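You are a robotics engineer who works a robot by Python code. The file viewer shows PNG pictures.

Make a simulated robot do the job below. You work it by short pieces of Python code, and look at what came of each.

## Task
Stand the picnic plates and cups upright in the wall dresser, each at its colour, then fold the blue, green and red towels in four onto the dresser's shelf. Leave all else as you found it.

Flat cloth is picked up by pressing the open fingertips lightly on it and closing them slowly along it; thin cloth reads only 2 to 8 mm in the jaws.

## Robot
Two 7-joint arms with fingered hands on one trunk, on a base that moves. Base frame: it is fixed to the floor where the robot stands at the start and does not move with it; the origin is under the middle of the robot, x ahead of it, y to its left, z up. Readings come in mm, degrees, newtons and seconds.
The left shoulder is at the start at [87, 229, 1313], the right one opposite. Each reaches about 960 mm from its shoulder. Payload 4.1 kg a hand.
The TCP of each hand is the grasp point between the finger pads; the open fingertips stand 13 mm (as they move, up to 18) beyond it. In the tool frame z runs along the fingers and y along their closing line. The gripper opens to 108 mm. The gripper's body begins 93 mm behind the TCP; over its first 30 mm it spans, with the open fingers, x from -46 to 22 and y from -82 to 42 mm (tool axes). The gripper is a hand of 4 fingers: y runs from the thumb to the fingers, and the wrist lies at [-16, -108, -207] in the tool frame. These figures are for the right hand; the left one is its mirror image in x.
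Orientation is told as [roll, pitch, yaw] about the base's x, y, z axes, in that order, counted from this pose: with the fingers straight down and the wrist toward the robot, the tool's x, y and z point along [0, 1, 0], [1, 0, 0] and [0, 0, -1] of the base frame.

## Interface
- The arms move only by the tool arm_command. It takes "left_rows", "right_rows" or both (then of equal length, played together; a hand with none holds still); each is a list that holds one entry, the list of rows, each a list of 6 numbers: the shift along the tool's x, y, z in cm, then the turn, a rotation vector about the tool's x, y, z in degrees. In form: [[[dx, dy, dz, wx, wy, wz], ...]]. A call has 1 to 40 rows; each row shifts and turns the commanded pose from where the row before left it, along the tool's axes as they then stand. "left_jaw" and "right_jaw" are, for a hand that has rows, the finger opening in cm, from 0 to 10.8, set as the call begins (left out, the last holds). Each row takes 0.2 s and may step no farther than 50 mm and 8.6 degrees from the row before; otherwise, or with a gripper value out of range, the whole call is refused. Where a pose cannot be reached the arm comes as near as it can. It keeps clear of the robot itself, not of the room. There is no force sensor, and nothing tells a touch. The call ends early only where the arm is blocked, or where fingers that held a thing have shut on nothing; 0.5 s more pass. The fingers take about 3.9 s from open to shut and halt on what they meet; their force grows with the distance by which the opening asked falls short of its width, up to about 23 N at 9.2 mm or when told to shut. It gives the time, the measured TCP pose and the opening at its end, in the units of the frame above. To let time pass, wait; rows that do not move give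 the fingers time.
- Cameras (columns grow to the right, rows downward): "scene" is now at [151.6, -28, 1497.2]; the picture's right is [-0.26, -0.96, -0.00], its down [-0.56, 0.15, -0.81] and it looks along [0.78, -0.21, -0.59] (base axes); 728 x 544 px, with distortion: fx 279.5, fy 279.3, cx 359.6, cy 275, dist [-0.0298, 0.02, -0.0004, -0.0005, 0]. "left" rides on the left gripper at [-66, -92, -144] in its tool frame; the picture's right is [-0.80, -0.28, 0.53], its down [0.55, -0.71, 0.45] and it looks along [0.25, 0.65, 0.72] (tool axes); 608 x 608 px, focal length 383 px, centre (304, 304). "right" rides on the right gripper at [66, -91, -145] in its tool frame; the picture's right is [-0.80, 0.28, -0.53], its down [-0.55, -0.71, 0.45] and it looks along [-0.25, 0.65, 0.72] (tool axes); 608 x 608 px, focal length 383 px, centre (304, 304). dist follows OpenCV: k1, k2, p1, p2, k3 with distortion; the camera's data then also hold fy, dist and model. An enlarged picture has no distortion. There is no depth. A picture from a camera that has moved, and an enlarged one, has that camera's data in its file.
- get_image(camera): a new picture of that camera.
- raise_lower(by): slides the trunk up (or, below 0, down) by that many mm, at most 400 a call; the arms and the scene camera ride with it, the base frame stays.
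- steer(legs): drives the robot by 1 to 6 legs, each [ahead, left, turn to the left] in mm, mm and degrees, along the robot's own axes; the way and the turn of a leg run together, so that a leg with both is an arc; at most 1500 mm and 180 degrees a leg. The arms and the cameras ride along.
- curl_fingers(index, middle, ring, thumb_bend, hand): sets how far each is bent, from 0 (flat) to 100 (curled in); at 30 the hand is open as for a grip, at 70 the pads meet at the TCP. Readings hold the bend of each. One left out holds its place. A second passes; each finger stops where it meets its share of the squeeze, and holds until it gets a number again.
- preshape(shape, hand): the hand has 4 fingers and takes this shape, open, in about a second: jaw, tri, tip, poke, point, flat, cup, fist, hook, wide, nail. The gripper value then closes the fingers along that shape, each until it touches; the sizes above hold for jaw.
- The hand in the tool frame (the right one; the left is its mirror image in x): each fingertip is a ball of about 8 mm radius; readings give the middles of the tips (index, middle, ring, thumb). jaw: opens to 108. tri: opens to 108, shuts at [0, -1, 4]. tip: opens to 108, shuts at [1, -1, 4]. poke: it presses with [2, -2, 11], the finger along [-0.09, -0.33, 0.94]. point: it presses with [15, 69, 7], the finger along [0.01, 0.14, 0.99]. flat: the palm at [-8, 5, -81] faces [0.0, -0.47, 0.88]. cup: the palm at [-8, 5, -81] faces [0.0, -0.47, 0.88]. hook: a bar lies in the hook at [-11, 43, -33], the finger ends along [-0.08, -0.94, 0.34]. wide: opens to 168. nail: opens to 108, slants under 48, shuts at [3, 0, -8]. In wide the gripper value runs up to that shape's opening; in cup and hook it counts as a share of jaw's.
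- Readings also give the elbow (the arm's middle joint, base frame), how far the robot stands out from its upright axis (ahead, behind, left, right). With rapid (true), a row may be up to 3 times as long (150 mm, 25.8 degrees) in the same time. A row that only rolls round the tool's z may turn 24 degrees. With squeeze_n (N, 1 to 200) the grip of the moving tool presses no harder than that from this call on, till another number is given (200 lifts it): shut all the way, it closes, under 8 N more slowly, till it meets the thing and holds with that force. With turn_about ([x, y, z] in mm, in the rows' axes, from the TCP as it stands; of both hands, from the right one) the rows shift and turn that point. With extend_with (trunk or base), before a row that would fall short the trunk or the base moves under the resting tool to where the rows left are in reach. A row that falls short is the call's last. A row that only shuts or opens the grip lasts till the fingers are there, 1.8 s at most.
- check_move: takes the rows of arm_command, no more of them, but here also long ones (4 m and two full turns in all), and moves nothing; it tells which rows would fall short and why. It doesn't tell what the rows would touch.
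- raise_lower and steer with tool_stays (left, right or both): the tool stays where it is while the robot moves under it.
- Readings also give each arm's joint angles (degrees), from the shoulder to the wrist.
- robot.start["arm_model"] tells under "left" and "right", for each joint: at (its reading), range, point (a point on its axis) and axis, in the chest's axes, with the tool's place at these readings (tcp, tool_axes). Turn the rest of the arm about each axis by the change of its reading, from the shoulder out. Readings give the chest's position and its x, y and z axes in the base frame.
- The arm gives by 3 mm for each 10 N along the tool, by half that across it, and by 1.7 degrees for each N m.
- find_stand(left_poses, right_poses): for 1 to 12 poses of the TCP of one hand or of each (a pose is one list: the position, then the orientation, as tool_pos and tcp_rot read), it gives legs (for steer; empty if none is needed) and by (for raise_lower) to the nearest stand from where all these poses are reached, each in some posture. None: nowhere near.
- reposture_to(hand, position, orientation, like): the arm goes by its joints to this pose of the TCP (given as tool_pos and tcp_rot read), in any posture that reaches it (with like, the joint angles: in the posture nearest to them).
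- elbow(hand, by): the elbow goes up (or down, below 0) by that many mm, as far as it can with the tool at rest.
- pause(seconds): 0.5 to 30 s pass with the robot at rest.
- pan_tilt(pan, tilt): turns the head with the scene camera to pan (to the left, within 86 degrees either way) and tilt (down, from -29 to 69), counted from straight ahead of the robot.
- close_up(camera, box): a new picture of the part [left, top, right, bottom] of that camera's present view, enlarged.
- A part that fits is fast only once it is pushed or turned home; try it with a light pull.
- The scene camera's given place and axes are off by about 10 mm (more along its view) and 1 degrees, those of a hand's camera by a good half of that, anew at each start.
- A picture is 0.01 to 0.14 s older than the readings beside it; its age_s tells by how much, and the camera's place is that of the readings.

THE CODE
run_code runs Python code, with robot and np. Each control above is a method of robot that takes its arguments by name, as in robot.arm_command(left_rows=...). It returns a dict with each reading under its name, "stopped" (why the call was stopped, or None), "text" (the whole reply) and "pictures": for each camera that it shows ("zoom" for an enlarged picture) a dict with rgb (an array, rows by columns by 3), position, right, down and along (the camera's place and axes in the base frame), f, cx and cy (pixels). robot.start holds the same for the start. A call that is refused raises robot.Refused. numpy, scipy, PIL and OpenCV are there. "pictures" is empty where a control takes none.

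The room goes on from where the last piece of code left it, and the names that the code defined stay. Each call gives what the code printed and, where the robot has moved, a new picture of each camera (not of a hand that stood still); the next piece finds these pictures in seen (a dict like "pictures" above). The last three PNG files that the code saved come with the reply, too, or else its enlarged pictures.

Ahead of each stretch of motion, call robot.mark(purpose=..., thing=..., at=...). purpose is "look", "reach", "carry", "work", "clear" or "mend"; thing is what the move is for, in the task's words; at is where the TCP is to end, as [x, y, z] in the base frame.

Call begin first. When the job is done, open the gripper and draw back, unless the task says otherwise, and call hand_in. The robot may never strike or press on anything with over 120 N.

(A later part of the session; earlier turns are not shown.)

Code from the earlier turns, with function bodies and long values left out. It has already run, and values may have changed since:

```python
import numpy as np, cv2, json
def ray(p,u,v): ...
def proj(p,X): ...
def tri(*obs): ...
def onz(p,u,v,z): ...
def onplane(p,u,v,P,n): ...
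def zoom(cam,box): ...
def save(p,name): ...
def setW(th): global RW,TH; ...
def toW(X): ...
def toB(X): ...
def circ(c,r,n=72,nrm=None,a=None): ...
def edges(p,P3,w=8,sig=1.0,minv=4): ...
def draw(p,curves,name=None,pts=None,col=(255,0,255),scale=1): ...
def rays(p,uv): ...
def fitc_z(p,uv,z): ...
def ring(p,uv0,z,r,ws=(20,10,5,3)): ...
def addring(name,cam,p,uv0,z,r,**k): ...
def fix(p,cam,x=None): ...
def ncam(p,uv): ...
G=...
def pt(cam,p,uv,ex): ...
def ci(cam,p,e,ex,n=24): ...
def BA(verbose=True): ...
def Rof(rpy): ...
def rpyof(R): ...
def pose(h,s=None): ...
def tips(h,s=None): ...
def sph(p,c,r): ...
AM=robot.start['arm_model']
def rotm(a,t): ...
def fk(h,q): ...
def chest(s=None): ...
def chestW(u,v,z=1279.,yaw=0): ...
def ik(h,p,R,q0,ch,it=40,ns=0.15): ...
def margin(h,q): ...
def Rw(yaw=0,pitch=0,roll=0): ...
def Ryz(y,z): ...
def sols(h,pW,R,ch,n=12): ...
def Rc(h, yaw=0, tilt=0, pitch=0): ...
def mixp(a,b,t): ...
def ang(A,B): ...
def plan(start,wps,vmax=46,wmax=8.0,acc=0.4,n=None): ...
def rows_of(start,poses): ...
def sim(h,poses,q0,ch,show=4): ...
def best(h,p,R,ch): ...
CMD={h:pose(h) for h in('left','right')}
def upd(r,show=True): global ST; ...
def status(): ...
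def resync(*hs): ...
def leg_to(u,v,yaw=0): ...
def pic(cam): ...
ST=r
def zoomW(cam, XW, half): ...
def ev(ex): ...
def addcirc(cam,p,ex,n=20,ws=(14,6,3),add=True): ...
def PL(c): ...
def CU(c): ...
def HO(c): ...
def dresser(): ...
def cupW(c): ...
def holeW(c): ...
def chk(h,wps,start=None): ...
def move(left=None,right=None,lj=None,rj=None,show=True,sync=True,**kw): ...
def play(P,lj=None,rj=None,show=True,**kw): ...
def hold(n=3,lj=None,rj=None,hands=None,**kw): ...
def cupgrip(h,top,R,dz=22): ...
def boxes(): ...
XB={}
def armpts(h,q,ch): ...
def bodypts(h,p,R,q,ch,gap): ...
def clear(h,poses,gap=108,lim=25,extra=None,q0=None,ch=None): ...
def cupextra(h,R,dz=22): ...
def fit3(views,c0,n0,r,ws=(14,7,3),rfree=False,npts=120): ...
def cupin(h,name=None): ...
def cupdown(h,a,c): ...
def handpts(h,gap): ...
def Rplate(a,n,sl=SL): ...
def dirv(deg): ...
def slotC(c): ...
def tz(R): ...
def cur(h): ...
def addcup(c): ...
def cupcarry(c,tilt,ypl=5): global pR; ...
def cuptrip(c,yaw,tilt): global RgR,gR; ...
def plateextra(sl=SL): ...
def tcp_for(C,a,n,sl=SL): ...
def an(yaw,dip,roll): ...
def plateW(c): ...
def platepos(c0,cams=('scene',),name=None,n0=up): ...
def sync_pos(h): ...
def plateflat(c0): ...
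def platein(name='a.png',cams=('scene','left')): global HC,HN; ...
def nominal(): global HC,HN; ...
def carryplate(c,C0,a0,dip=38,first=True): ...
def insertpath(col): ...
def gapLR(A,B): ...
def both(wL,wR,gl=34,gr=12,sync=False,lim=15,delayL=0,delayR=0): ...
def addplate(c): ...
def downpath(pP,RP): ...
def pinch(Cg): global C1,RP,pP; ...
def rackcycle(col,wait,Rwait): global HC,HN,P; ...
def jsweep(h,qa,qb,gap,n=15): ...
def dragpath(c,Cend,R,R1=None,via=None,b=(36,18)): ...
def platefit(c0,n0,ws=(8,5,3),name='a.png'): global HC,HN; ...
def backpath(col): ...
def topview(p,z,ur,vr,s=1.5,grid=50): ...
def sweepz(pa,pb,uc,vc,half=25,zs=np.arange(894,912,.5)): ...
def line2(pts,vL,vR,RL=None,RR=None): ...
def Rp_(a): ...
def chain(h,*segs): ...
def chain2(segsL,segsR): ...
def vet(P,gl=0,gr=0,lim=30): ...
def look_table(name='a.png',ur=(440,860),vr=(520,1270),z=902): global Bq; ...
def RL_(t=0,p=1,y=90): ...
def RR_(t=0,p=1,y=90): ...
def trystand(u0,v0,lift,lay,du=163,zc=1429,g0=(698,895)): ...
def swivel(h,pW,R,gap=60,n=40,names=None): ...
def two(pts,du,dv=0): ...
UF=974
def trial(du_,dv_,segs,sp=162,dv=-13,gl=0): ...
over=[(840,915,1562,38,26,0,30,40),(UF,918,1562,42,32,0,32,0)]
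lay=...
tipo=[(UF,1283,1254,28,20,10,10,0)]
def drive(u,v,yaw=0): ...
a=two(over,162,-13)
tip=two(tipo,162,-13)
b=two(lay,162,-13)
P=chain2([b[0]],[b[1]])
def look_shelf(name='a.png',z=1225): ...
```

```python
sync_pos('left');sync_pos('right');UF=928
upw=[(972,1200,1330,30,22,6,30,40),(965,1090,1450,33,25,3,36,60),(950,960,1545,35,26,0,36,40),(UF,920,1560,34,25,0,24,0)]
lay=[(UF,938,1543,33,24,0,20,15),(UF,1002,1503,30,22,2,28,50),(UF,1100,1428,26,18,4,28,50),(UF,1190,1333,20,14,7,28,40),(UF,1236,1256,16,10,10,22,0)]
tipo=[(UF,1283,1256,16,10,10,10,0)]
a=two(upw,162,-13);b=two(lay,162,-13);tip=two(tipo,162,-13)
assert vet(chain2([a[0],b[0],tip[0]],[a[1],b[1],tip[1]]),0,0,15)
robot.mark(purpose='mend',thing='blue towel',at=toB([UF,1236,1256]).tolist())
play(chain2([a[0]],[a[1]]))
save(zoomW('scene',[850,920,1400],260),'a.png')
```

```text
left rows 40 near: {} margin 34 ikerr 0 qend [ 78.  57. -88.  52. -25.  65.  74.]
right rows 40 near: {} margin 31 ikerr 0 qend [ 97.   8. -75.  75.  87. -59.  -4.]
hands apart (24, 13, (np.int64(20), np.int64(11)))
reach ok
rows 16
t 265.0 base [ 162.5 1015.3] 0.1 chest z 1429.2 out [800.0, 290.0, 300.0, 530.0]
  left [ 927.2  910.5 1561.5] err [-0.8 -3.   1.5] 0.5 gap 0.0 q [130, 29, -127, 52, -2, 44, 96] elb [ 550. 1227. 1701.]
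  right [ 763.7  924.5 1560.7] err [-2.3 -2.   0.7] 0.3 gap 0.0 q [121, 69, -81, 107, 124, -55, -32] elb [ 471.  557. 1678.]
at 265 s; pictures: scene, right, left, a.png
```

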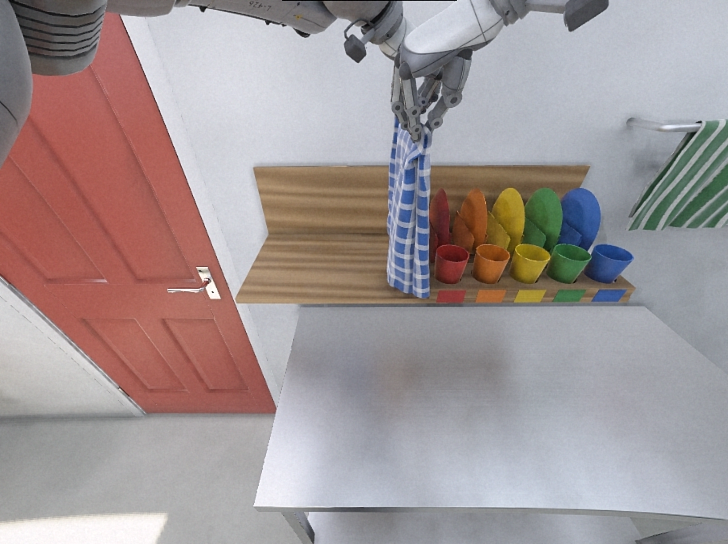

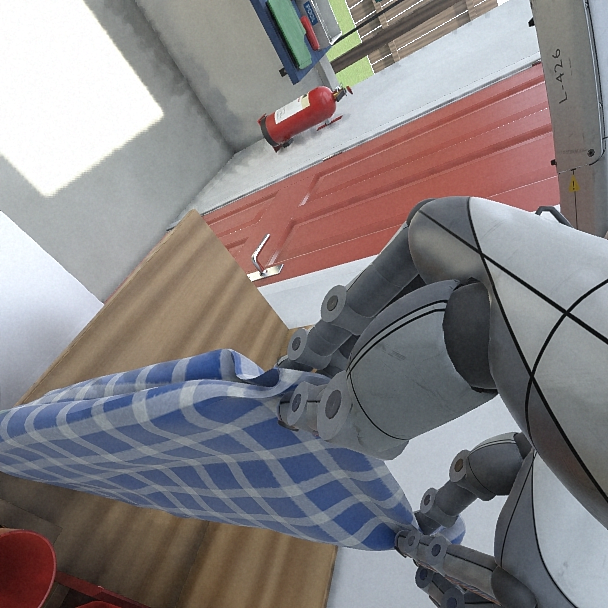

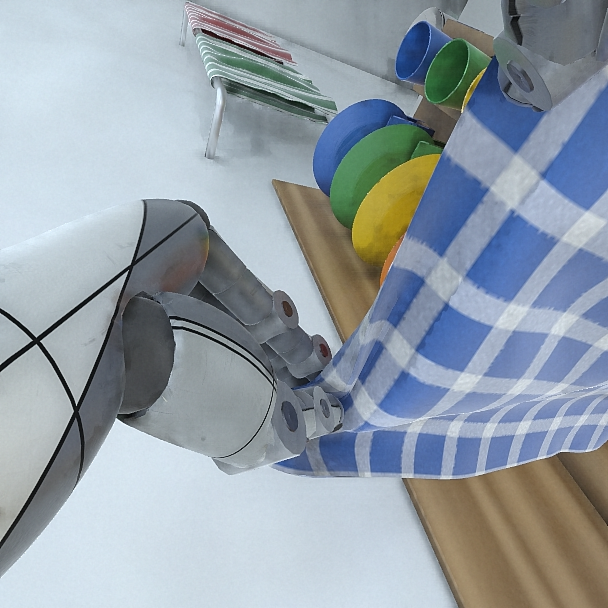

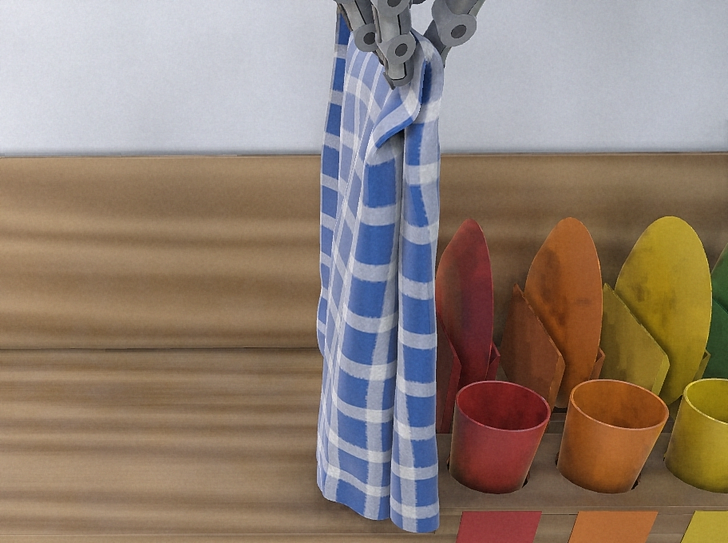

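```python
sync_pos('left');sync_pos('right')
play(chain2([b[0]],[b[1]]),show=False)
tp=two([(UF,1241,1256,16,10,10,3,0),(UF,1283,1257,16,10,10,9,0)],162,-13)
play(chain2([tp[0]],[tp[1]]),lj=56,rj=56)
look_table('a.png',(690,1040),(830,1330),1225);save(zoomW('scene',[860,1090,1230],260),'b.png')
```

```text
rows 7
t 275.0 base [ 162.5 1015.3] 0.1 chest z 1429.1 out [800.0, 290.0, 540.0, 310.0]
  left [ 929.1 1278.9 1256. ] err [ 1.1  2.4 -1. ] 0.4 gap 55.8 q [92, 58, -118, 59, 2, 58, 60] elb [ 560. 1471. 1516.]
  right [ 768.  1291.9 1255.6] err [ 2.   2.4 -1.4] 0.5 gap 55.8 q [113, 8, -95, 75, 108, -42, -6] elb [ 598.  912. 1566.]
at 275 s; pictures: scene, right, left, a.png, b.png
```

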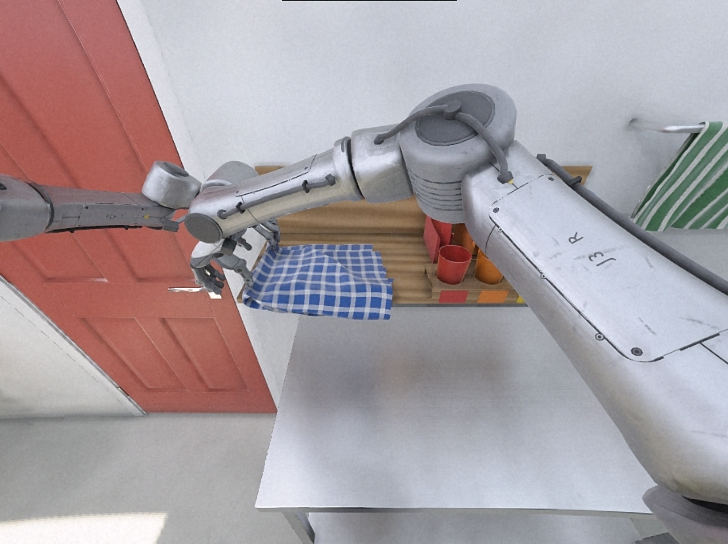

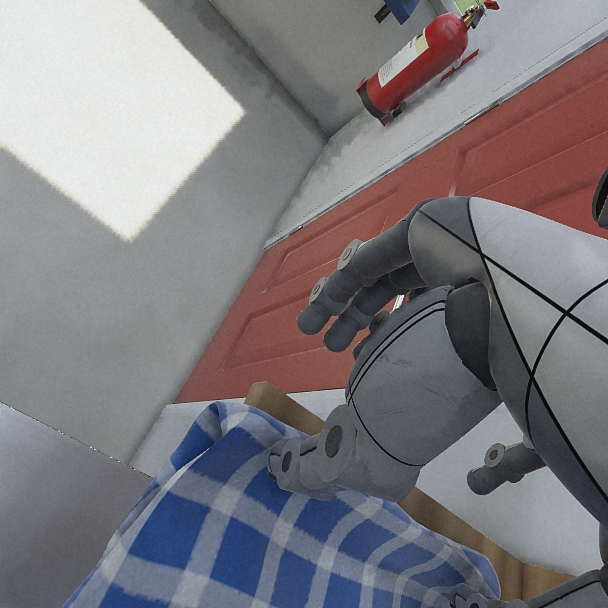

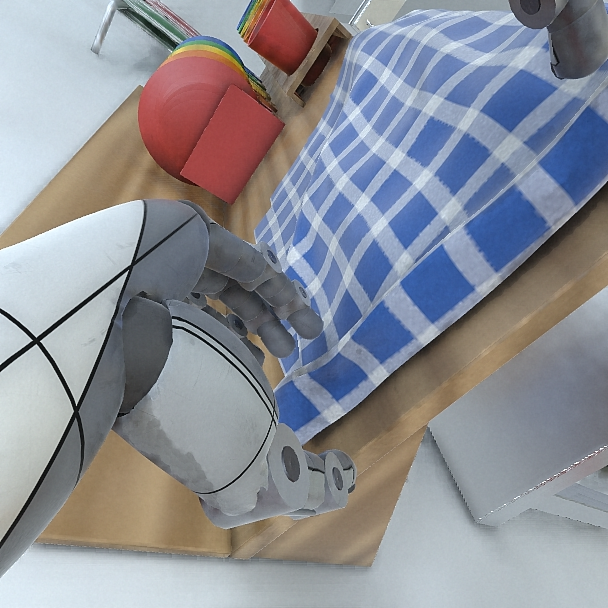

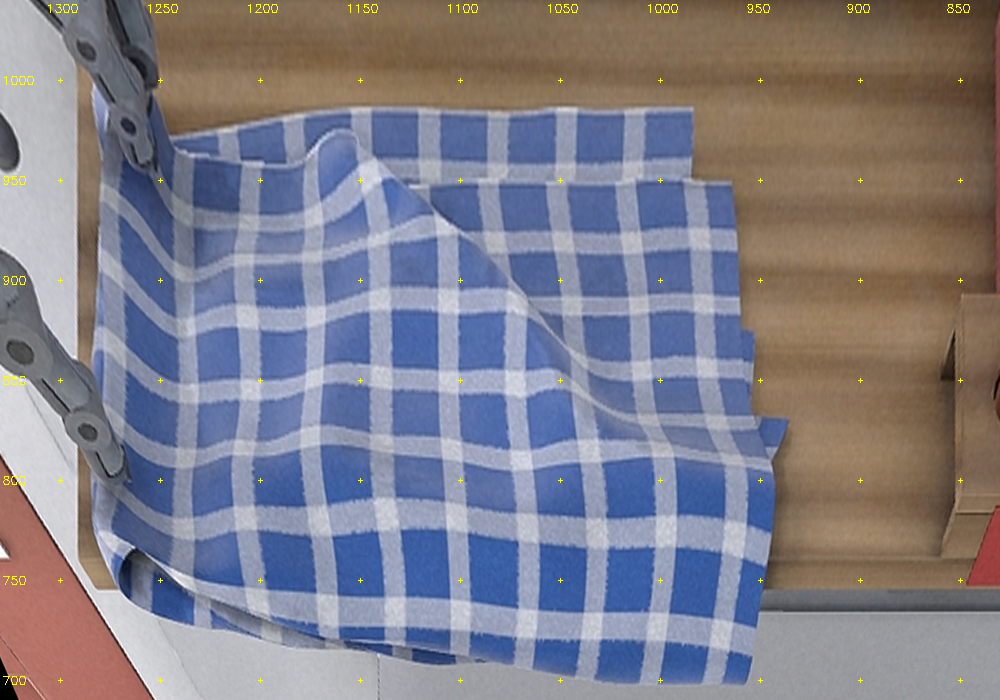

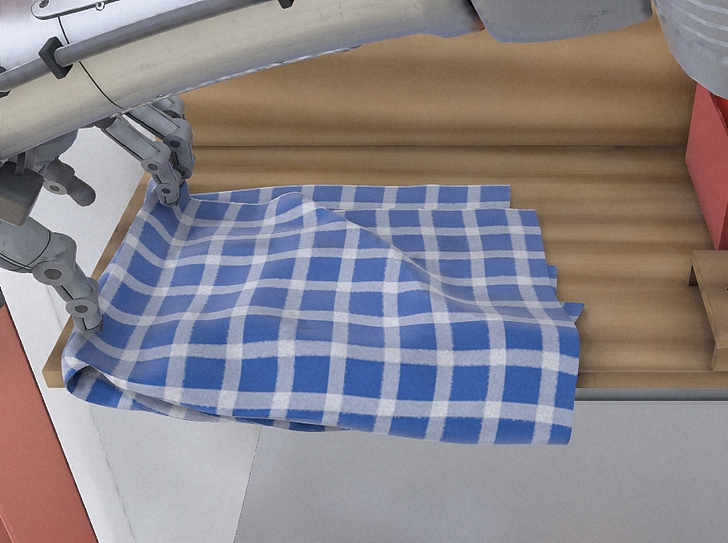

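```python
sync_pos('left');sync_pos('right')
XB['btowel']=([720,940,1220],[990,1285,1240])
def EL(p,y=8): return Rc('left',y,0,p)
def ER(p,y=8): return Rc('right',y,0,p)
def side(pts,vl,vr,yl=8,yr=8): return [([u,vl,z],EL(p,yl),s,b) for u,z,p,s,b in pts],[([u,vr,z],ER(p,yr),s,b) for u,z,p,s,b in pts]
aL=[([915,1290,1315],None,0,40),([740,1330,1350],Rc('left',50,0,35),0,100),([670,1234,1232],EL(82))]
aR=[([750,1280,1315],None,0,40),([650,1080,1340],Rc('right',45,0,38),0,100),([670,995,1232],ER(82))]
inn=side([(748,1222,82,14,0)],1234,995)
upp=side([(760,1260,78,20,20),(800,1345,68,30,50),(880,1430,58,30,50),(985,1485,50,30,0)],1234,995)
dn=side([(1010,1470,50,20,20),(950,1415,52,26,40),(875,1350,55,26,40),(815,1285,55,24,30),(790,1248,52,18,0)],1234,995)
P=chain2([aL],[aR]);vet(P,56,56,30)
Pa=chain2([aL,inn[0],upp[0],dn[0]],[aR,inn[1],upp[1],dn[1]]);print(len(Pa['left']));vet(Pa,20,20,5)
_=sim('left',Pa['left'],ST['left_joint angles'],chest(),5);_=sim('right',Pa['right'],ST['right_joint angles'],chest(),5)
```

```text
left rows 18 near: {'btowel': (18, 'row', 0, 'part', 0)} margin 1 ikerr 78 qend [ 10.  62. -55. 143.  98.  68. -78.]
right rows 18 near: {'btowel': (22, 'row', 0, 'part', 12)} margin 2 ikerr 0 qend [ 36.  34. -84. 114. -82. -87. 101.]
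hands apart (50, 0, (np.int64(20), np.int64(11)))
reach ok
55
left rows 55 near: {'btowel': (-11, 'row', 26, 'part', 13), 'shelf': (4, 'row', 54, 'part', 12)} margin 1 ikerr 251 qend [  97.   65. -120.  137.  161.   83.  -53.]
right rows 55 near: {'btowel': (-11, 'row', 26, 'part', 13), 'shelf': (4, 'row', 54, 'part', 12)} margin 2 ikerr 0 qend [ 32.  24. -55. 119. -38. -70.  68.]
hands apart (50, 0, (np.int64(20), np.int64(11)))
reach ok
0 [ 927. 1281. 1265.] [  91.   58. -116.   57.   -1.   60.   63.] e 0 m 31 elb [ 564. 1474. 1510.] wr [ 892. 1426. 1445.]
5 [ 814. 1313. 1335.] [ 83.  87. -98.  95.  -3.  37.  79.] e 0 m 49 elb [ 417. 1593. 1526.] wr [ 732. 1483. 1473.]
10 [ 719. 1297. 1310.] [ -1.  63.  -4. 138.  44. -21.  18.] e 0 m 6 elb [ 259. 1600. 1253.] wr [ 544. 1443. 1360.]
15 [ 677. 1243. 1243.] [-17.   9. -13. 135.   1.  -2.   3.] e 0 m 9 elb [ 146. 1309. 1057.] wr [ 460. 1307. 1183.]
20 [ 703. 1234. 1228.] [-15.   2. -13. 127.  -3.   6.   2.] e 0 m 17 elb [ 165. 1260. 1050.] wr [ 487. 1281. 1149.]
25 [ 751. 1234. 1233.] [ -7.   1. -10. 122.  -3.   3.   3.] e 0 m 22 elb [ 218. 1259. 1045.] wr [ 534. 1281. 1159.]
30 [ 812. 1234. 1355.] [ 16.  10.  -8. 131.  -8. -42.  17.] e 0 m 13 elb [ 376. 1310. 1073.] wr [ 584. 1283. 1337.]
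35 [ 924. 1234. 1453.] [ 43.  22.  -8. 114.   4. -63.  25.] e 0 m 30 elb [ 535. 1360. 1198.] wr [ 697. 1282. 1484.]
40 [1002. 1234. 1464.] [ 53.  25. -11.  97.   9. -58.  26.] e 0 m 47 elb [ 574. 1363. 1255.] wr [ 778. 1282. 1513.]
45 [ 912. 1234. 1382.] [ 35.  25. -13. 116.  -0. -56.  31.] e 0 m 28 elb [ 490. 1385. 1163.] wr [ 686. 1282. 1418.]
50 [ 829. 1234. 1301.] [ 18.  23. -17. 126. -11. -49.  34.] e 0 m 18 elb [ 384. 1393. 1099.] wr [ 602. 1282. 1331.]
54 [ 790. 1234. 1248.] [  9.  24. -20. 129. -15. -47.  37.] e 0 m 15 elb [ 328. 1402. 1083.] wr [ 565. 1282. 1290.]
0 [ 765. 1290. 1266.] [111.  10. -92.  75. 106. -45.  -6.] e 0 m 33 elb [ 607.  908. 1559.] wr [ 742. 1215. 1487.]
5 [ 701. 1181. 1327.] [100.  39. -89. 122.  43. -41.  62.] e 0 m 22 elb [ 619.  702. 1549.] wr [ 626. 1041. 1499.]
10 [ 659. 1070. 1314.] [ 62.  43. -81. 142. -18. -73.  83.] e 0 m 2 elb [ 571.  600. 1326.] wr [ 491.  922. 1382.]
15 [ 668. 1006. 1245.] [ 30.  34. -76. 120. -78. -75.  94.] e 0 m 24 elb [ 441.  610. 1150.] wr [ 450.  939. 1188.]
20 [ 703.  995. 1228.] [ 25.  30. -68. 110. -88. -70. 103.] e 0 m 34 elb [ 415.  625. 1125.] wr [ 487.  948. 1149.]
25 [ 751.  995. 1233.] [ 26.  28. -61. 105. -85. -63. 105.] e 0 m 39 elb [ 424.  637. 1125.] wr [ 534.  948. 1159.]
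30 [ 812.  995. 1355.] [ 36.  22. -48. 118. -46. -63.  67.] e 0 m 26 elb [ 491.  685. 1153.] wr [ 584.  946. 1337.]
35 [ 924.  995. 1453.] [ 57.  21. -37. 105. -14. -69.  55.] e 0 m 39 elb [ 588.  720. 1261.] wr [ 697.  947. 1484.]
40 [1002.  995. 1464.] [ 65.  21. -36.  89.  -5. -62.  54.] e 0 m 44 elb [ 612.  735. 1310.] wr [ 778.  947. 1513.]
45 [ 912.  995. 1382.] [ 49.  21. -41. 106. -20. -66.  58.] e 0 m 38 elb [ 558.  709. 1218.] wr [ 686.  947. 1418.]
50 [ 829.  995. 1301.] [ 35.  20. -46. 116. -35. -66.  61.] e 0 m 28 elb [ 483.  697. 1143.] wr [ 602.  947. 1331.]
54 [ 790.  995. 1248.] [ 27.  18. -49. 118. -39. -66.  60.] e 0 m 26 elb [ 436.  696. 1110.] wr [ 565.  947. 1290.]
at 275 s; pictures: scene
```

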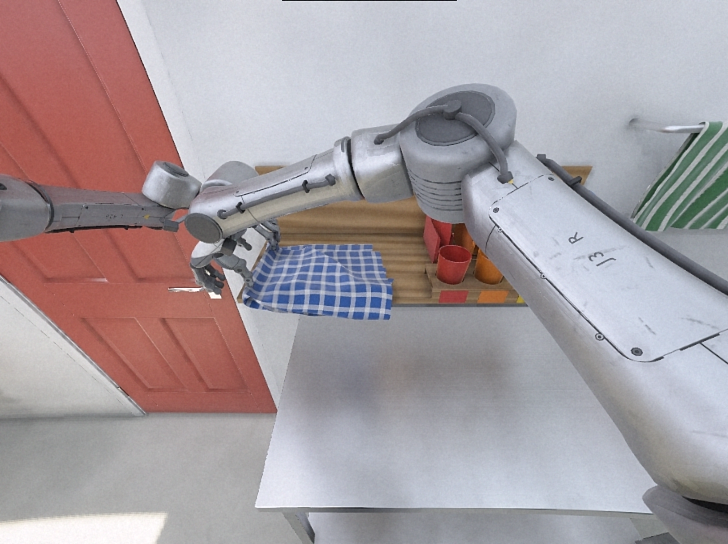

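```python
import inspect, time
status()
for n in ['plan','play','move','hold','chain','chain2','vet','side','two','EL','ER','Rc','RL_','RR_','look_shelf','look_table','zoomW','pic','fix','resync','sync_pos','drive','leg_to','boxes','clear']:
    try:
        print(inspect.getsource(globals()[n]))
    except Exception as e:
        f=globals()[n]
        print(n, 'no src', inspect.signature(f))
print(aL);print(aR);print(inn);print(upp);print(dn)
```

```text
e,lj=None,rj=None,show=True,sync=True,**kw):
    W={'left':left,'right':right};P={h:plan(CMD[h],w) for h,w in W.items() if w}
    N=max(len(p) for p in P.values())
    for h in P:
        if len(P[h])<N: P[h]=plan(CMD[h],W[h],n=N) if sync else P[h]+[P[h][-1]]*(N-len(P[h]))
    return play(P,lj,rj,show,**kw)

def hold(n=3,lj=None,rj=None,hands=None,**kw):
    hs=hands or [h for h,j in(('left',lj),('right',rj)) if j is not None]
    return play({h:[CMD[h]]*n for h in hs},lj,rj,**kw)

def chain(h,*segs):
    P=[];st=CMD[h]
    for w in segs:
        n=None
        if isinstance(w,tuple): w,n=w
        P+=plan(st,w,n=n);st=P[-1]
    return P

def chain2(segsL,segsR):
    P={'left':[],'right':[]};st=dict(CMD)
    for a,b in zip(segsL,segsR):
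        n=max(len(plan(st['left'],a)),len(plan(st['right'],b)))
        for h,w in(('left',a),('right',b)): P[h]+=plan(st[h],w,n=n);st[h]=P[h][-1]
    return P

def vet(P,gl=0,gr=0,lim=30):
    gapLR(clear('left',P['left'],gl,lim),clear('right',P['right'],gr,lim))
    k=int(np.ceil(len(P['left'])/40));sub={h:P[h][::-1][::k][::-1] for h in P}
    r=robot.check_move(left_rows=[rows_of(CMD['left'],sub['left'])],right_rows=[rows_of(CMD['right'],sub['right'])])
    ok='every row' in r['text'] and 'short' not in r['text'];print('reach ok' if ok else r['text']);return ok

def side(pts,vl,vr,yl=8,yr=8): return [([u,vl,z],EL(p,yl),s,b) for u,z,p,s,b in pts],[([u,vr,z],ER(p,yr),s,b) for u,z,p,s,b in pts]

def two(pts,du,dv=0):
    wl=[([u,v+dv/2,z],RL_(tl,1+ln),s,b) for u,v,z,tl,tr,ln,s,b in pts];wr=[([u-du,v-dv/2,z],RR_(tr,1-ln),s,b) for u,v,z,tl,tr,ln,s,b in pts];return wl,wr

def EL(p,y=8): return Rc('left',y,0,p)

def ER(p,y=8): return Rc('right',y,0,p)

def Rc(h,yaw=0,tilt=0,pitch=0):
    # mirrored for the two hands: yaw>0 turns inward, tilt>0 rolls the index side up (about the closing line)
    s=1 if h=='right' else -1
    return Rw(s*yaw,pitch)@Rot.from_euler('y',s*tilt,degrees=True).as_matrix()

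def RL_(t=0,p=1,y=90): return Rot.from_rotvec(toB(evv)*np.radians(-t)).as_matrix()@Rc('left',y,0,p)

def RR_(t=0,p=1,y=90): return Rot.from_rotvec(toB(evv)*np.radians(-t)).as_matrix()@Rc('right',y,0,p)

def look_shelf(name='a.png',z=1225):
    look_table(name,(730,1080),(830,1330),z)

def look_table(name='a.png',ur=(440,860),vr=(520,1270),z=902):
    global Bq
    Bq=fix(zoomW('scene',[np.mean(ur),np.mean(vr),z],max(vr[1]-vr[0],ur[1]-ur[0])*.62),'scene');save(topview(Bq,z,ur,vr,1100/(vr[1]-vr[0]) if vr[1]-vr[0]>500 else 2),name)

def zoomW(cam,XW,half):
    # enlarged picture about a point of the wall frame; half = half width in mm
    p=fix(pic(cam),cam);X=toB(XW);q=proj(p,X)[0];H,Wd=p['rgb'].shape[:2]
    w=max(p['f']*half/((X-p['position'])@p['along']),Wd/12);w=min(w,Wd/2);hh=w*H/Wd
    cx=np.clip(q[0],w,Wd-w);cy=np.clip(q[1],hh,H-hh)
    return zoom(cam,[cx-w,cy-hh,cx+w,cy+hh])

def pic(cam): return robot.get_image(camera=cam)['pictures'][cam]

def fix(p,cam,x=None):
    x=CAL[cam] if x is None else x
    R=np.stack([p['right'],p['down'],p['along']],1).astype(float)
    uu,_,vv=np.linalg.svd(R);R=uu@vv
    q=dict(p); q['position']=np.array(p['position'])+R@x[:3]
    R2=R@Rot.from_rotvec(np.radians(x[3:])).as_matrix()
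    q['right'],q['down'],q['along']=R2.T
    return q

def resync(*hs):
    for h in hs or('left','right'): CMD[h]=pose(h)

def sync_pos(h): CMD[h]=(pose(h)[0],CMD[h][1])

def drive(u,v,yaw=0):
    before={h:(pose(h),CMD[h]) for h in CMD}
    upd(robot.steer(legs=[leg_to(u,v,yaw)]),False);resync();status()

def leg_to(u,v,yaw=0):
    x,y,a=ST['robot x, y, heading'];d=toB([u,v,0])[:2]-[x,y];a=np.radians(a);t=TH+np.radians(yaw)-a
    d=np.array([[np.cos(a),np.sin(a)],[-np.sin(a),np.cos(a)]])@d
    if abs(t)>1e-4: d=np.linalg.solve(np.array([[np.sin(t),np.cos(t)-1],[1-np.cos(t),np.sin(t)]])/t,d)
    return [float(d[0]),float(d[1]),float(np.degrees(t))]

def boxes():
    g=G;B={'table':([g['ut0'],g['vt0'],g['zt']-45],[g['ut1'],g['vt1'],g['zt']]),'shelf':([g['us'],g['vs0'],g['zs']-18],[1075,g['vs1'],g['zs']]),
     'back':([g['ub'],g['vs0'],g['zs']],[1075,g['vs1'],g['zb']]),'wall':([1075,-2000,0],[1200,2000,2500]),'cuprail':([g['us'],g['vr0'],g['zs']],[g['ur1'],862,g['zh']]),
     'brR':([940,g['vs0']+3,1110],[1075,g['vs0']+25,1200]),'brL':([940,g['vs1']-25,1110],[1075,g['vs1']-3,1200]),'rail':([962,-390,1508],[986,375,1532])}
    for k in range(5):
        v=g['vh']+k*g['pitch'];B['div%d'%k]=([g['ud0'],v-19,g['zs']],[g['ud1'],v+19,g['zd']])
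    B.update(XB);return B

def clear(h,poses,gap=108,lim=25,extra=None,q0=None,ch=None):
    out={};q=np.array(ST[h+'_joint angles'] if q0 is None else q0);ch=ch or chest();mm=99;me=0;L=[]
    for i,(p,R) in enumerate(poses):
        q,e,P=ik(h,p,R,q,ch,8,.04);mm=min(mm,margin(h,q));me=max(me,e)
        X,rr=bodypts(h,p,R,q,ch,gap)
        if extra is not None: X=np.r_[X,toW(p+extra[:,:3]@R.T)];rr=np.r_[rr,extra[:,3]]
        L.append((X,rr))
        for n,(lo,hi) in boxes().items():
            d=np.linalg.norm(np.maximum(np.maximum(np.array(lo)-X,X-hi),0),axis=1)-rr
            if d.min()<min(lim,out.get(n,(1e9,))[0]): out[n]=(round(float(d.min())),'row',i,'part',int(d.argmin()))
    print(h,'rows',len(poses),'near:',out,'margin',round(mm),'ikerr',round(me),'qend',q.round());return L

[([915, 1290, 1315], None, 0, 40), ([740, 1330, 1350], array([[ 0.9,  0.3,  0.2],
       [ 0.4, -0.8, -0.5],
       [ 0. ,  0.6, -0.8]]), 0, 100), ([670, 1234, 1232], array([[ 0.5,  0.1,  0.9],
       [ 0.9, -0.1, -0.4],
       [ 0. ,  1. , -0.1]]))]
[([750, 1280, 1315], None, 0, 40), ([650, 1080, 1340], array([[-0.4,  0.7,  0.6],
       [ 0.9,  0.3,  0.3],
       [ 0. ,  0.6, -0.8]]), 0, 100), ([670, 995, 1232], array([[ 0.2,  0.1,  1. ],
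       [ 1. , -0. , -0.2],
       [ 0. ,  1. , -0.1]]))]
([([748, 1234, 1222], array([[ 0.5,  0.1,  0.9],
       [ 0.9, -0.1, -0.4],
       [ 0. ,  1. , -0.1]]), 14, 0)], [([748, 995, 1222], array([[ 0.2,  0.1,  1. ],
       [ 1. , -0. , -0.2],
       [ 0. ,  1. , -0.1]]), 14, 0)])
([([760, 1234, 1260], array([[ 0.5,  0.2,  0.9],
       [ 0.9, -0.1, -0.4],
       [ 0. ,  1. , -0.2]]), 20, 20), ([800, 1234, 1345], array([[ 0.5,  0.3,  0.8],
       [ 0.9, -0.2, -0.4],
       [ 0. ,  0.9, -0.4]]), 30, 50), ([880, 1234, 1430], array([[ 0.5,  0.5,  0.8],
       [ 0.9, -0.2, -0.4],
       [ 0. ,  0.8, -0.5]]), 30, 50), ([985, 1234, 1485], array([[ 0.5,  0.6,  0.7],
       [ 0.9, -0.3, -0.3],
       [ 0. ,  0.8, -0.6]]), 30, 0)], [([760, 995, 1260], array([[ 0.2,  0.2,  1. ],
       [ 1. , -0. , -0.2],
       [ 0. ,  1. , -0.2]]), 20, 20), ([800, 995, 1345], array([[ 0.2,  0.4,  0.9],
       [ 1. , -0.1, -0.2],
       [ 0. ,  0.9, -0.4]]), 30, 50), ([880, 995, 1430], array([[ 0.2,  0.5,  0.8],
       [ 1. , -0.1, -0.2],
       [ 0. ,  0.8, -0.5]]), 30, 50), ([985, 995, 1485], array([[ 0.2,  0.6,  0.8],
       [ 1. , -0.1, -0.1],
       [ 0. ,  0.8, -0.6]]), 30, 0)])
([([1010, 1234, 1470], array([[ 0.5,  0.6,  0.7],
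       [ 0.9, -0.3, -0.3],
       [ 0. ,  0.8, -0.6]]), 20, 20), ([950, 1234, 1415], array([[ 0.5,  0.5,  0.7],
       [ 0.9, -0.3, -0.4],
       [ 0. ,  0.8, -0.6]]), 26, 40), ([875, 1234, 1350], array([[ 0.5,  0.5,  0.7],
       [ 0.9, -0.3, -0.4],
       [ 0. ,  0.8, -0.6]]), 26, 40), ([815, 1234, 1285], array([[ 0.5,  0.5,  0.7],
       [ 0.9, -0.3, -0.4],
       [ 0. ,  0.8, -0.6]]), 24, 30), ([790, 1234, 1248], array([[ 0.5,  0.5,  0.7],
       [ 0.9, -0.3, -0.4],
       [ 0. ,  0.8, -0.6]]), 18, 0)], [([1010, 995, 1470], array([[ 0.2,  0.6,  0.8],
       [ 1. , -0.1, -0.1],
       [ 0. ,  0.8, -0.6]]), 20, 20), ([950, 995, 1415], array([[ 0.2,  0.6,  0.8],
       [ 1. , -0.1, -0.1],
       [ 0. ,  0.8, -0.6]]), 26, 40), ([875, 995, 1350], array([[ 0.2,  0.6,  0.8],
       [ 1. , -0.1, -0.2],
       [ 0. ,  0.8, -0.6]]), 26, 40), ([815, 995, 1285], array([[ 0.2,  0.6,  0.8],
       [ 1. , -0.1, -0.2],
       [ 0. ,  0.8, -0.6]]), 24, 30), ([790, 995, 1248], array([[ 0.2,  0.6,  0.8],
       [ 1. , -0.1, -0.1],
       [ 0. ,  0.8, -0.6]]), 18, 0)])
at 275 s; pictures: none, as the robot has not moved
```

```python
status()
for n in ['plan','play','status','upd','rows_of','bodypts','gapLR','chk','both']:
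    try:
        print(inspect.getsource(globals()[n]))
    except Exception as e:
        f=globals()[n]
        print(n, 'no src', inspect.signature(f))
print(XB);print(G)
look_shelf('a.png')
save(pic('scene')['rgb'],'b.png')
```

```text
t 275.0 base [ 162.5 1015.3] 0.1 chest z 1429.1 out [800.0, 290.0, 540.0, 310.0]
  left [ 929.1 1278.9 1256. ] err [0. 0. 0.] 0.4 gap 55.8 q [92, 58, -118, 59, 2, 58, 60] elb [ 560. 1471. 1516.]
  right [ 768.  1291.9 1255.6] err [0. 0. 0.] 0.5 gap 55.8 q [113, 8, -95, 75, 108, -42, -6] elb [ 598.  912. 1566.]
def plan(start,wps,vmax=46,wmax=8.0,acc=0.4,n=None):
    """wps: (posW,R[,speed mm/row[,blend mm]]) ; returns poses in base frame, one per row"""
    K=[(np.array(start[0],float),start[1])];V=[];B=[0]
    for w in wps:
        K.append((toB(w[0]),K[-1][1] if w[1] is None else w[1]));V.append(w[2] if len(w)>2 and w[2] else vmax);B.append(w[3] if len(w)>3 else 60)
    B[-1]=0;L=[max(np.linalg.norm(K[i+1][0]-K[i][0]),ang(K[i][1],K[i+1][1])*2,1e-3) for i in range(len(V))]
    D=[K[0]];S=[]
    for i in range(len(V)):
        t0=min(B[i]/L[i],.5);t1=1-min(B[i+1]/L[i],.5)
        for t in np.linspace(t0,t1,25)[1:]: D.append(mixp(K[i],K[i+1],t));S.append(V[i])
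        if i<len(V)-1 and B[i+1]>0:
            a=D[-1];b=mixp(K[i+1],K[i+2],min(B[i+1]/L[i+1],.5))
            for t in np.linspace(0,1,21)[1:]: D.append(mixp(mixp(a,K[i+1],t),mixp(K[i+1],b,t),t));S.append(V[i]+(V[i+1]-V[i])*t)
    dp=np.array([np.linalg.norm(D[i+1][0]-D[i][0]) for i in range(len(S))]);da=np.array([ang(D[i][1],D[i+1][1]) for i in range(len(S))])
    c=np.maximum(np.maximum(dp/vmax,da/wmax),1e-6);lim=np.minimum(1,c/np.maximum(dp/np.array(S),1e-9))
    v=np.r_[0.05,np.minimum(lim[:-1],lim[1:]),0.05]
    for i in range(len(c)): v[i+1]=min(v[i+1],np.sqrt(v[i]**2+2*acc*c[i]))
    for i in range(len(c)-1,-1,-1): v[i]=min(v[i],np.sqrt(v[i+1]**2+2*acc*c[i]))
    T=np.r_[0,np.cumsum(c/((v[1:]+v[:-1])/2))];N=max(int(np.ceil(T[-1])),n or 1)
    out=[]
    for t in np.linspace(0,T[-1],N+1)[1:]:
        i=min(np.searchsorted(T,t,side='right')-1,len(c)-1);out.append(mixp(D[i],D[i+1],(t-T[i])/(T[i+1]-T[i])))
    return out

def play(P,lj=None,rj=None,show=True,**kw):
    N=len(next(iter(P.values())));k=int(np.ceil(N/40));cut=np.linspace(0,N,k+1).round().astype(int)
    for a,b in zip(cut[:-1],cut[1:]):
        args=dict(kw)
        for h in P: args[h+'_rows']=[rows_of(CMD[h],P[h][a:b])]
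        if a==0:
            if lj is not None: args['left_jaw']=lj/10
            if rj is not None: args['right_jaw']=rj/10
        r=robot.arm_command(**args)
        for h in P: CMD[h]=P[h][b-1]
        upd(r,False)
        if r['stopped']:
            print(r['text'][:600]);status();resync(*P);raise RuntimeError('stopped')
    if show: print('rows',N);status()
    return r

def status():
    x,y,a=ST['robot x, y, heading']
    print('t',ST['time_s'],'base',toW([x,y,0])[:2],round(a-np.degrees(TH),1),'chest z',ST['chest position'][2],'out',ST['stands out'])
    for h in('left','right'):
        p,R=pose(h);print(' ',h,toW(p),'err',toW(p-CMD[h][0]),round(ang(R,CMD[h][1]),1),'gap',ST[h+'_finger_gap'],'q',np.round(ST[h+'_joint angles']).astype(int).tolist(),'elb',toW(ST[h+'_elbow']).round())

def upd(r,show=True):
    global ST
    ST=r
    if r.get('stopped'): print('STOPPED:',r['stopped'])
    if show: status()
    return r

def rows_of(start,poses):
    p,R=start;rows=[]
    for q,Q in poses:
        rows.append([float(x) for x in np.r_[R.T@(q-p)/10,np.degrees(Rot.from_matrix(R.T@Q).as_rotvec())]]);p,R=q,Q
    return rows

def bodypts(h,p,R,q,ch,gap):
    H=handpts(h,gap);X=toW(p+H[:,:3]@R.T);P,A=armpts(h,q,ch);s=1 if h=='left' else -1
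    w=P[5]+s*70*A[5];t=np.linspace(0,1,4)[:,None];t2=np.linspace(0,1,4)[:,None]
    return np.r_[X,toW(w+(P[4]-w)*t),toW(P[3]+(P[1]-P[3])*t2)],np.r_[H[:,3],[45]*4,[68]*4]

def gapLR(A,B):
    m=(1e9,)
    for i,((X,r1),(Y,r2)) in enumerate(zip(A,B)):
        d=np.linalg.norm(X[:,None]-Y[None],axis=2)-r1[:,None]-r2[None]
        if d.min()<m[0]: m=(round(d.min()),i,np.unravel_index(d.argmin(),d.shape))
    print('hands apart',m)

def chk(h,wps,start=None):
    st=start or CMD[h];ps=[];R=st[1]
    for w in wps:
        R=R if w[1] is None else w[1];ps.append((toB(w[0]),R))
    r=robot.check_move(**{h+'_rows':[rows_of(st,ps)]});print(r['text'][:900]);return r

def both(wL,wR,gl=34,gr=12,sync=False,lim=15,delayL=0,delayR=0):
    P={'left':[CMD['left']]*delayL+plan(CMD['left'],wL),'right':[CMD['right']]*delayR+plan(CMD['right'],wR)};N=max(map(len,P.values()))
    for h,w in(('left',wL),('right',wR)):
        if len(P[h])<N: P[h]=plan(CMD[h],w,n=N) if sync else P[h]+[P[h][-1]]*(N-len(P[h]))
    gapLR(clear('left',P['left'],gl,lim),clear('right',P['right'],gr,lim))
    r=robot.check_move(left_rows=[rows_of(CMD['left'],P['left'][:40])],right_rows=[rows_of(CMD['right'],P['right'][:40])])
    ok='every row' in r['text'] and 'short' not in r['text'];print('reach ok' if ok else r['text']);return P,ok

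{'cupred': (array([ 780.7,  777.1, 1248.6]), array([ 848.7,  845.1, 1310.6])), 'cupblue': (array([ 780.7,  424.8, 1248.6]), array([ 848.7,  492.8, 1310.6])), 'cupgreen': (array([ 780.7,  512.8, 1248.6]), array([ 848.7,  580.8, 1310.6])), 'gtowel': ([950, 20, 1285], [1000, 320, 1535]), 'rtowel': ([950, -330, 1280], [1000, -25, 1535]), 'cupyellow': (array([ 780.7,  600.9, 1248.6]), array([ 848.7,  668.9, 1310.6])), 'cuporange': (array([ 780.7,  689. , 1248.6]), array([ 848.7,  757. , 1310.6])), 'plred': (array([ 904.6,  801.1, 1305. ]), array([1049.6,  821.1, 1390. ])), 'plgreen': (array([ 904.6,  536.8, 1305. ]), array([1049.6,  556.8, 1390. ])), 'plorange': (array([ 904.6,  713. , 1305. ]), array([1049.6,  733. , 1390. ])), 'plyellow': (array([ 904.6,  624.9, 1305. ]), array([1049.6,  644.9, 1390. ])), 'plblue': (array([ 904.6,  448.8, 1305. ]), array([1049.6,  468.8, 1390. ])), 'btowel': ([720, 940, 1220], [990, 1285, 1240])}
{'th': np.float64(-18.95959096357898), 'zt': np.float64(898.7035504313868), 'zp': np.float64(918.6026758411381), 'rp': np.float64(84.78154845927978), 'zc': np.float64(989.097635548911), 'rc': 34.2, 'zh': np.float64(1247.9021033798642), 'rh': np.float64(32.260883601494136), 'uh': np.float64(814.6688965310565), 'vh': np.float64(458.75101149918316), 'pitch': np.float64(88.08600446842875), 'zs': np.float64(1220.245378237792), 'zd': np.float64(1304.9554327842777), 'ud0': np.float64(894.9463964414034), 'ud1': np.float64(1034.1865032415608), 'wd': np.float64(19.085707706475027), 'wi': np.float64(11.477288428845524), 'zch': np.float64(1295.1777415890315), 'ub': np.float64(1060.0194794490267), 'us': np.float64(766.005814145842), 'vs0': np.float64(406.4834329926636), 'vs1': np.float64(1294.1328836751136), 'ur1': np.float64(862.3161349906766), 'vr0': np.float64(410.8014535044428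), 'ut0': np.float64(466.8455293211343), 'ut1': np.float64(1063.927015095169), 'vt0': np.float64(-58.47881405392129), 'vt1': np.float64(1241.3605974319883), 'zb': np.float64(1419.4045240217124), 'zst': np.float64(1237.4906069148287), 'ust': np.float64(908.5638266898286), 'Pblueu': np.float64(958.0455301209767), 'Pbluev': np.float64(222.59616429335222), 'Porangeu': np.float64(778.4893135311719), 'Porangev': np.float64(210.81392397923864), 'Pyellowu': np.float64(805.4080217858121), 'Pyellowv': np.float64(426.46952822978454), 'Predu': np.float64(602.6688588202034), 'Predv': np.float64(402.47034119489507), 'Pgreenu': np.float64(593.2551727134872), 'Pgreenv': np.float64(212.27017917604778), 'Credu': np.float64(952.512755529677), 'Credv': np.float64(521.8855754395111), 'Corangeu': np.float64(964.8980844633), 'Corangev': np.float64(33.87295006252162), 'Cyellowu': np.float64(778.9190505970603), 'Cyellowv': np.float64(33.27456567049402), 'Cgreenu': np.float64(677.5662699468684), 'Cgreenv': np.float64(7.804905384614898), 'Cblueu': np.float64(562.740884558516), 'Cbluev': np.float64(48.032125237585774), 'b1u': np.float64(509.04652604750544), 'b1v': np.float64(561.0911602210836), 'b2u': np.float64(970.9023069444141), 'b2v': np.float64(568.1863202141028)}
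at 275 s; pictures: a.png, b.png
```

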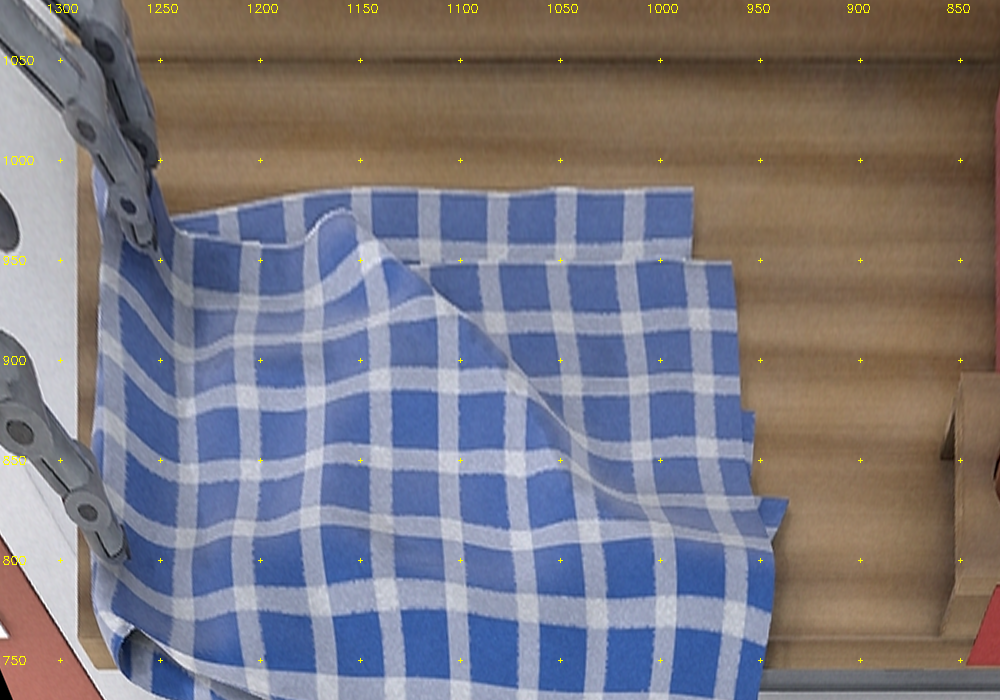

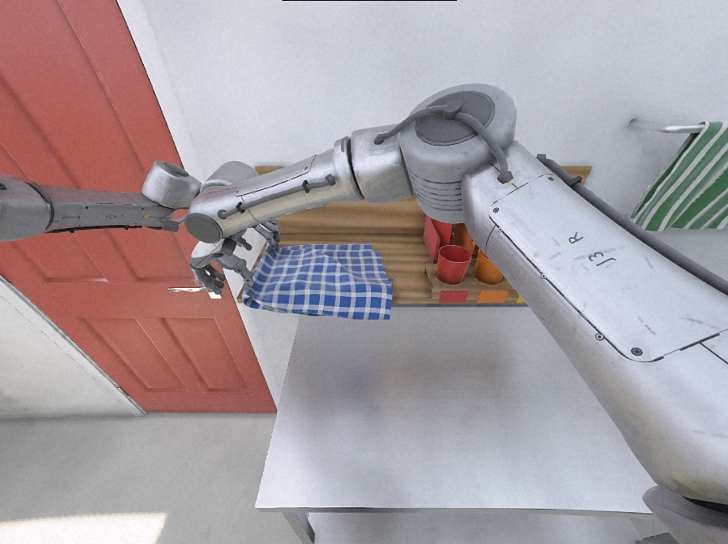

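```python
P=chain2([aL],[aR]);vet(P,56,56)
```

```text
left rows 18 near: {'btowel': (18, 'row', 0, 'part', 0)} margin 1 ikerr 78 qend [ 10.  62. -55. 143.  98.  68. -78.]
right rows 18 near: {'btowel': (22, 'row', 0, 'part', 12)} margin 2 ikerr 0 qend [ 36.  34. -84. 114. -82. -87. 101.]
hands apart (50, 0, (np.int64(20), np.int64(11)))
reach ok
at 275 s; pictures: scene
```

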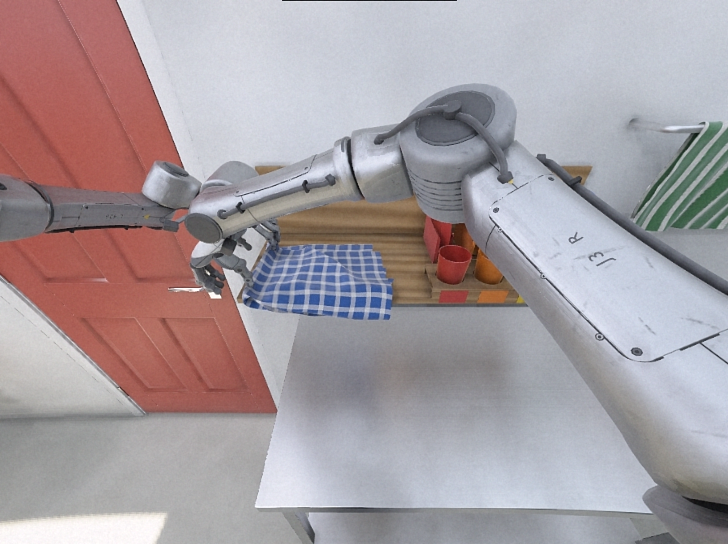

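```python
for h in('left','right'): print(h,AM[h]['_lo'],AM[h]['_hi'])
for st in [(162,1015),(120,1115),(80,1110),(40,1110)]:
    ch=chestW(st[0],st[1],1429);print('stand',st)
    for nm,(wl,wr) in dict(pre=(aL[-1],aR[-1]),inn=(inn[0][-1],inn[1][-1]),up=(upp[0][-1],upp[1][-1]),dn=(dn[0][-1],dn[1][-1])).items():
        print('  ',nm,'L',best('left',wl[0],wl[1],ch),'\n       R',best('right',wr[0],wr[1],ch))
```

```text
left [ -66.  -23. -147.    2. -164. -115. -172.] [170. 147. 147. 144. 164. 115. 172.]
right [ -66.  -23. -147.    2. -164. -115. -172.] [170. 147. 147. 144. 164. 115. 172.]
stand (162, 1015)
   pre L [  4.  55. -47. 120. -95. -59. 126.] m24 | [-18.  -3.  -9. 124. -33.  13.  31.] m20 
       R [ 12.  24. -57. 113. -96. -57. 100.] m31 | [   9.   24.  -54.  136.   97.   53. -105.] m8
   inn L [ 13.  52. -47. 108. -93. -56. 131.] m36 | [ -7.   2. -10. 120.   1.   6.  -1.] m24 
       R [ 22.  25. -56. 102. -92. -58. 108.] m42 | [-10. -18. -26. 119.  33.   4. -57.] m5
   up L [ 58.  45. -31. 100.  13. -54.  50.] m44 
       R [ 67.  22. -37.  91.  -3. -65.  54.] m45
   dn L [ 15.  45. -34. 126. -27. -48.  69.] m18 | [ 10.  26. -20. 128. -15. -46.  39.] m16 
       R [ 23.  12. -43. 117. -40. -60.  52.] m27 | [  44.   34.  -48.  129.  161.   79. -116.] m3
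stand (120, 1115)
   pre L [-14.  -9. -21. 129.  24.   0. -39.] m14 | [-14. -12. -20. 121. -19.   8.   3.] m11 
       R [ 14.  40. -52. 114. -92. -56. 113.] m30 | [-14.  -9. -21. 129.  23.   0. -37.] m14
   inn L [ 21.  37. -49. 101. -91. -53. 120.] m43 | [ 17.  35. -43. 124. 105.  49. -88.] m20 
       R [ 20.  37. -49. 101. -92. -52. 121.] m43 | [ 12.  30. -35. 124. 104.  40. -90.] m20
   up L [ 65.  32. -36.  87.   5. -54.  52.] m55 | [ 61.  12. -11.  86.  -1. -58.  24.] m35 
       R [ 61.  19. -18.  87.   2. -57.  33.] m42
   dn L [ 19.  16. -29. 118. -27. -50.  44.] m26 
       R [ 21.  22. -33. 117. -28. -51.  52.] m27
stand (80, 1110)
   pre L [ 16.  37. -48. 108. -92. -52. 116.] m36 | [ -8.  -9. -17. 124.  24.  -1. -37.] m14 
       R [ 16.  37. -48. 108. -92. -53. 116.] m36 | [ 17.  40. -48. 131. 106.  56. -90.] m13
   inn L [ 25.  36. -49.  95. -91. -52. 125.] m47 | [  4.  -9. -12. 111.  22.   3. -31.] m14 
       R [ 26.  36. -50.  95. -91. -52. 124.] m48 | [  4. -11. -12. 107.   5.   6. -16.] m12
   up L [ 65.  14. -12.  76.   1. -51.  26.] m37 
       R [ 73.  37. -50.  77.   7. -45.  65.] m60 | [ 66.  19. -20.  76.   2. -50.  35.] m42
   dn L [ 24.  19. -29. 111. -25. -47.  48.] m33 
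       R [ 23.  13. -26. 111. -24. -46.  41.] m33
stand (40, 1110)
   pre L [ 21.  37. -48. 102. -91. -52. 119.] m42 | [ -1. -10. -13. 119.  30.  -1. -41.] m13 
       R [ -1. -11. -15. 116.  13.   2. -25.] m12 | [ -1. -14. -12. 109. -23.   9.   9.] m9
   inn L [ 10.  -9.  -9. 102.  15.   6. -23.] m14 
       R [ 31.  35. -52.  88. -90. -53. 128.] m44 | [ 19.  24. -31. 111. 103.  34. -86.] m33
   up L [ 74.  29. -41.  65.   8. -40.  54.] m52 | [ 70.  13. -10.  63.   1. -43.  24.] m36 
       R [ 72.  25. -33.  64.   6. -41.  46.] m48 | [ 87. -14.  55.  60. -17. -41. -27.] m9
   dn L [ 32.  28. -37. 103. -27. -46.  64.] m41 
       R [ 33.  29. -40. 103. -28. -47.  68.] m41 | [ 27.  12. -23. 103. -23. -42.  40.] m35
at 275 s; pictures: none, as the robot has not moved
```

```python
ch=chest()
def jpath(h,q0,q1,n=12,ch=None):
    ch=ch or chest();c,C=ch;out=[]
    for t in np.linspace(0,1,n+1):
        q=np.array(q0)*(1-t)+np.array(q1)*t;x,X,P,A=fk(h,q);out.append((C@x+c,C@X))
    return out
for h,w,q1 in(('left',aL,[4,55,-47,120,-95,-59,126]),('right',aR,[12,24,-57,113,-96,-57,100])):
    q0,e,_=ik(h,toB(w[0][0]),CMD[h][1],ST[h+'_joint angles'],ch,30,0.02)
    q1,e,_=ik(h,toB(w[-1][0]),w[-1][1],q1,ch,30,0.02)
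    print(h,q0.round(),q1.round())
    for p,R in jpath(h,q0,q1): print('   ',toW(p).round(),'z',toW(R[:,2]).round(2),'y',toW(R[:,1]).round(2))
```

```text
left [  95.   62. -113.   59.   -5.   63.   67.] [  4.  55. -47. 121. -95. -59. 125.]
    [ 915. 1290. 1315.] z [ 0.3 -0.2 -0.9] y [-0.1 -1.   0.2]
    [ 907. 1277. 1235.] z [ 0.2 -0.1 -1. ] y [ 0.  -1.   0.1]
    [ 894. 1261. 1166.] z [ 0.2 -0.1 -1. ] y [ 0.1 -1.   0.1]
    [ 876. 1242. 1111.] z [ 0.3 -0.1 -1. ] y [ 0.2 -1.   0.1]
    [ 858. 1222. 1070.] z [ 0.3 -0.1 -0.9] y [ 0.2 -1.   0.1]
    [ 839. 1201. 1044.] z [ 0.4 -0.1 -0.9] y [ 0.3 -0.9  0.2]
    [ 821. 1182. 1035.] z [ 0.5 -0.1 -0.9] y [ 0.4 -0.9  0.3]
    [ 803. 1168. 1040.] z [ 0.6 -0.2 -0.8] y [ 0.4 -0.8  0.4]
    [ 785. 1161. 1060.] z [ 0.7 -0.2 -0.7] y [ 0.4 -0.7  0.6]
    [ 766. 1164. 1092.] z [ 0.8 -0.2 -0.6] y [ 0.4 -0.6  0.7]
    [ 742. 1178. 1133.] z [ 0.8 -0.2 -0.5] y [ 0.4 -0.4  0.8]
    [ 711. 1202. 1181.] z [ 0.9 -0.2 -0.3] y [ 0.3 -0.2  0.9]
    [ 670. 1234. 1232.] z [ 1.  -0.1 -0.1] y [ 0.1 -0.   1. ]
right [113.  13. -87.  80. 105. -49.  -4.] [ 12.  25. -57. 114. -96. -58. 100.]
    [ 750. 1280. 1315.] z [ 0.2 -0.2 -1. ] y [ 0.   1.  -0.1]
    [ 778. 1267. 1279.] z [ 0.2 -0.1 -1. ] y [ 0.1  1.  -0.1]
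    [ 801. 1255. 1249.] z [ 0.3 -0.1 -1. ] y [ 0.2  1.  -0.1]
    [ 818. 1244. 1224.] z [ 0.3 -0.1 -0.9] y [0.3 1.  0. ]
    [ 830. 1231. 1206.] z [ 0.4 -0.  -0.9] y [0.4 0.9 0.2]
    [ 836. 1215. 1195.] z [ 0.5  0.1 -0.9] y [0.4 0.8 0.3]
    [ 836. 1193. 1189.] z [ 0.5  0.1 -0.8] y [0.5 0.8 0.4]
    [ 830. 1166. 1189.] z [ 0.6  0.2 -0.8] y [0.5 0.6 0.6]
    [ 816. 1133. 1193.] z [ 0.7  0.2 -0.7] y [0.5 0.5 0.7]
    [ 793. 1097. 1200.] z [ 0.8  0.2 -0.6] y [0.5 0.3 0.8]
    [ 761. 1060. 1209.] z [ 0.9  0.2 -0.4] y [0.4 0.2 0.9]
    [ 720. 1024. 1220.] z [ 0.9  0.2 -0.3] y [0.3 0.1 1. ]
    [ 670.  995. 1232.] z [ 1.   0.1 -0.1] y [0.1 0.  1. ]
at 275 s; pictures: none, as the robot has not moved
```

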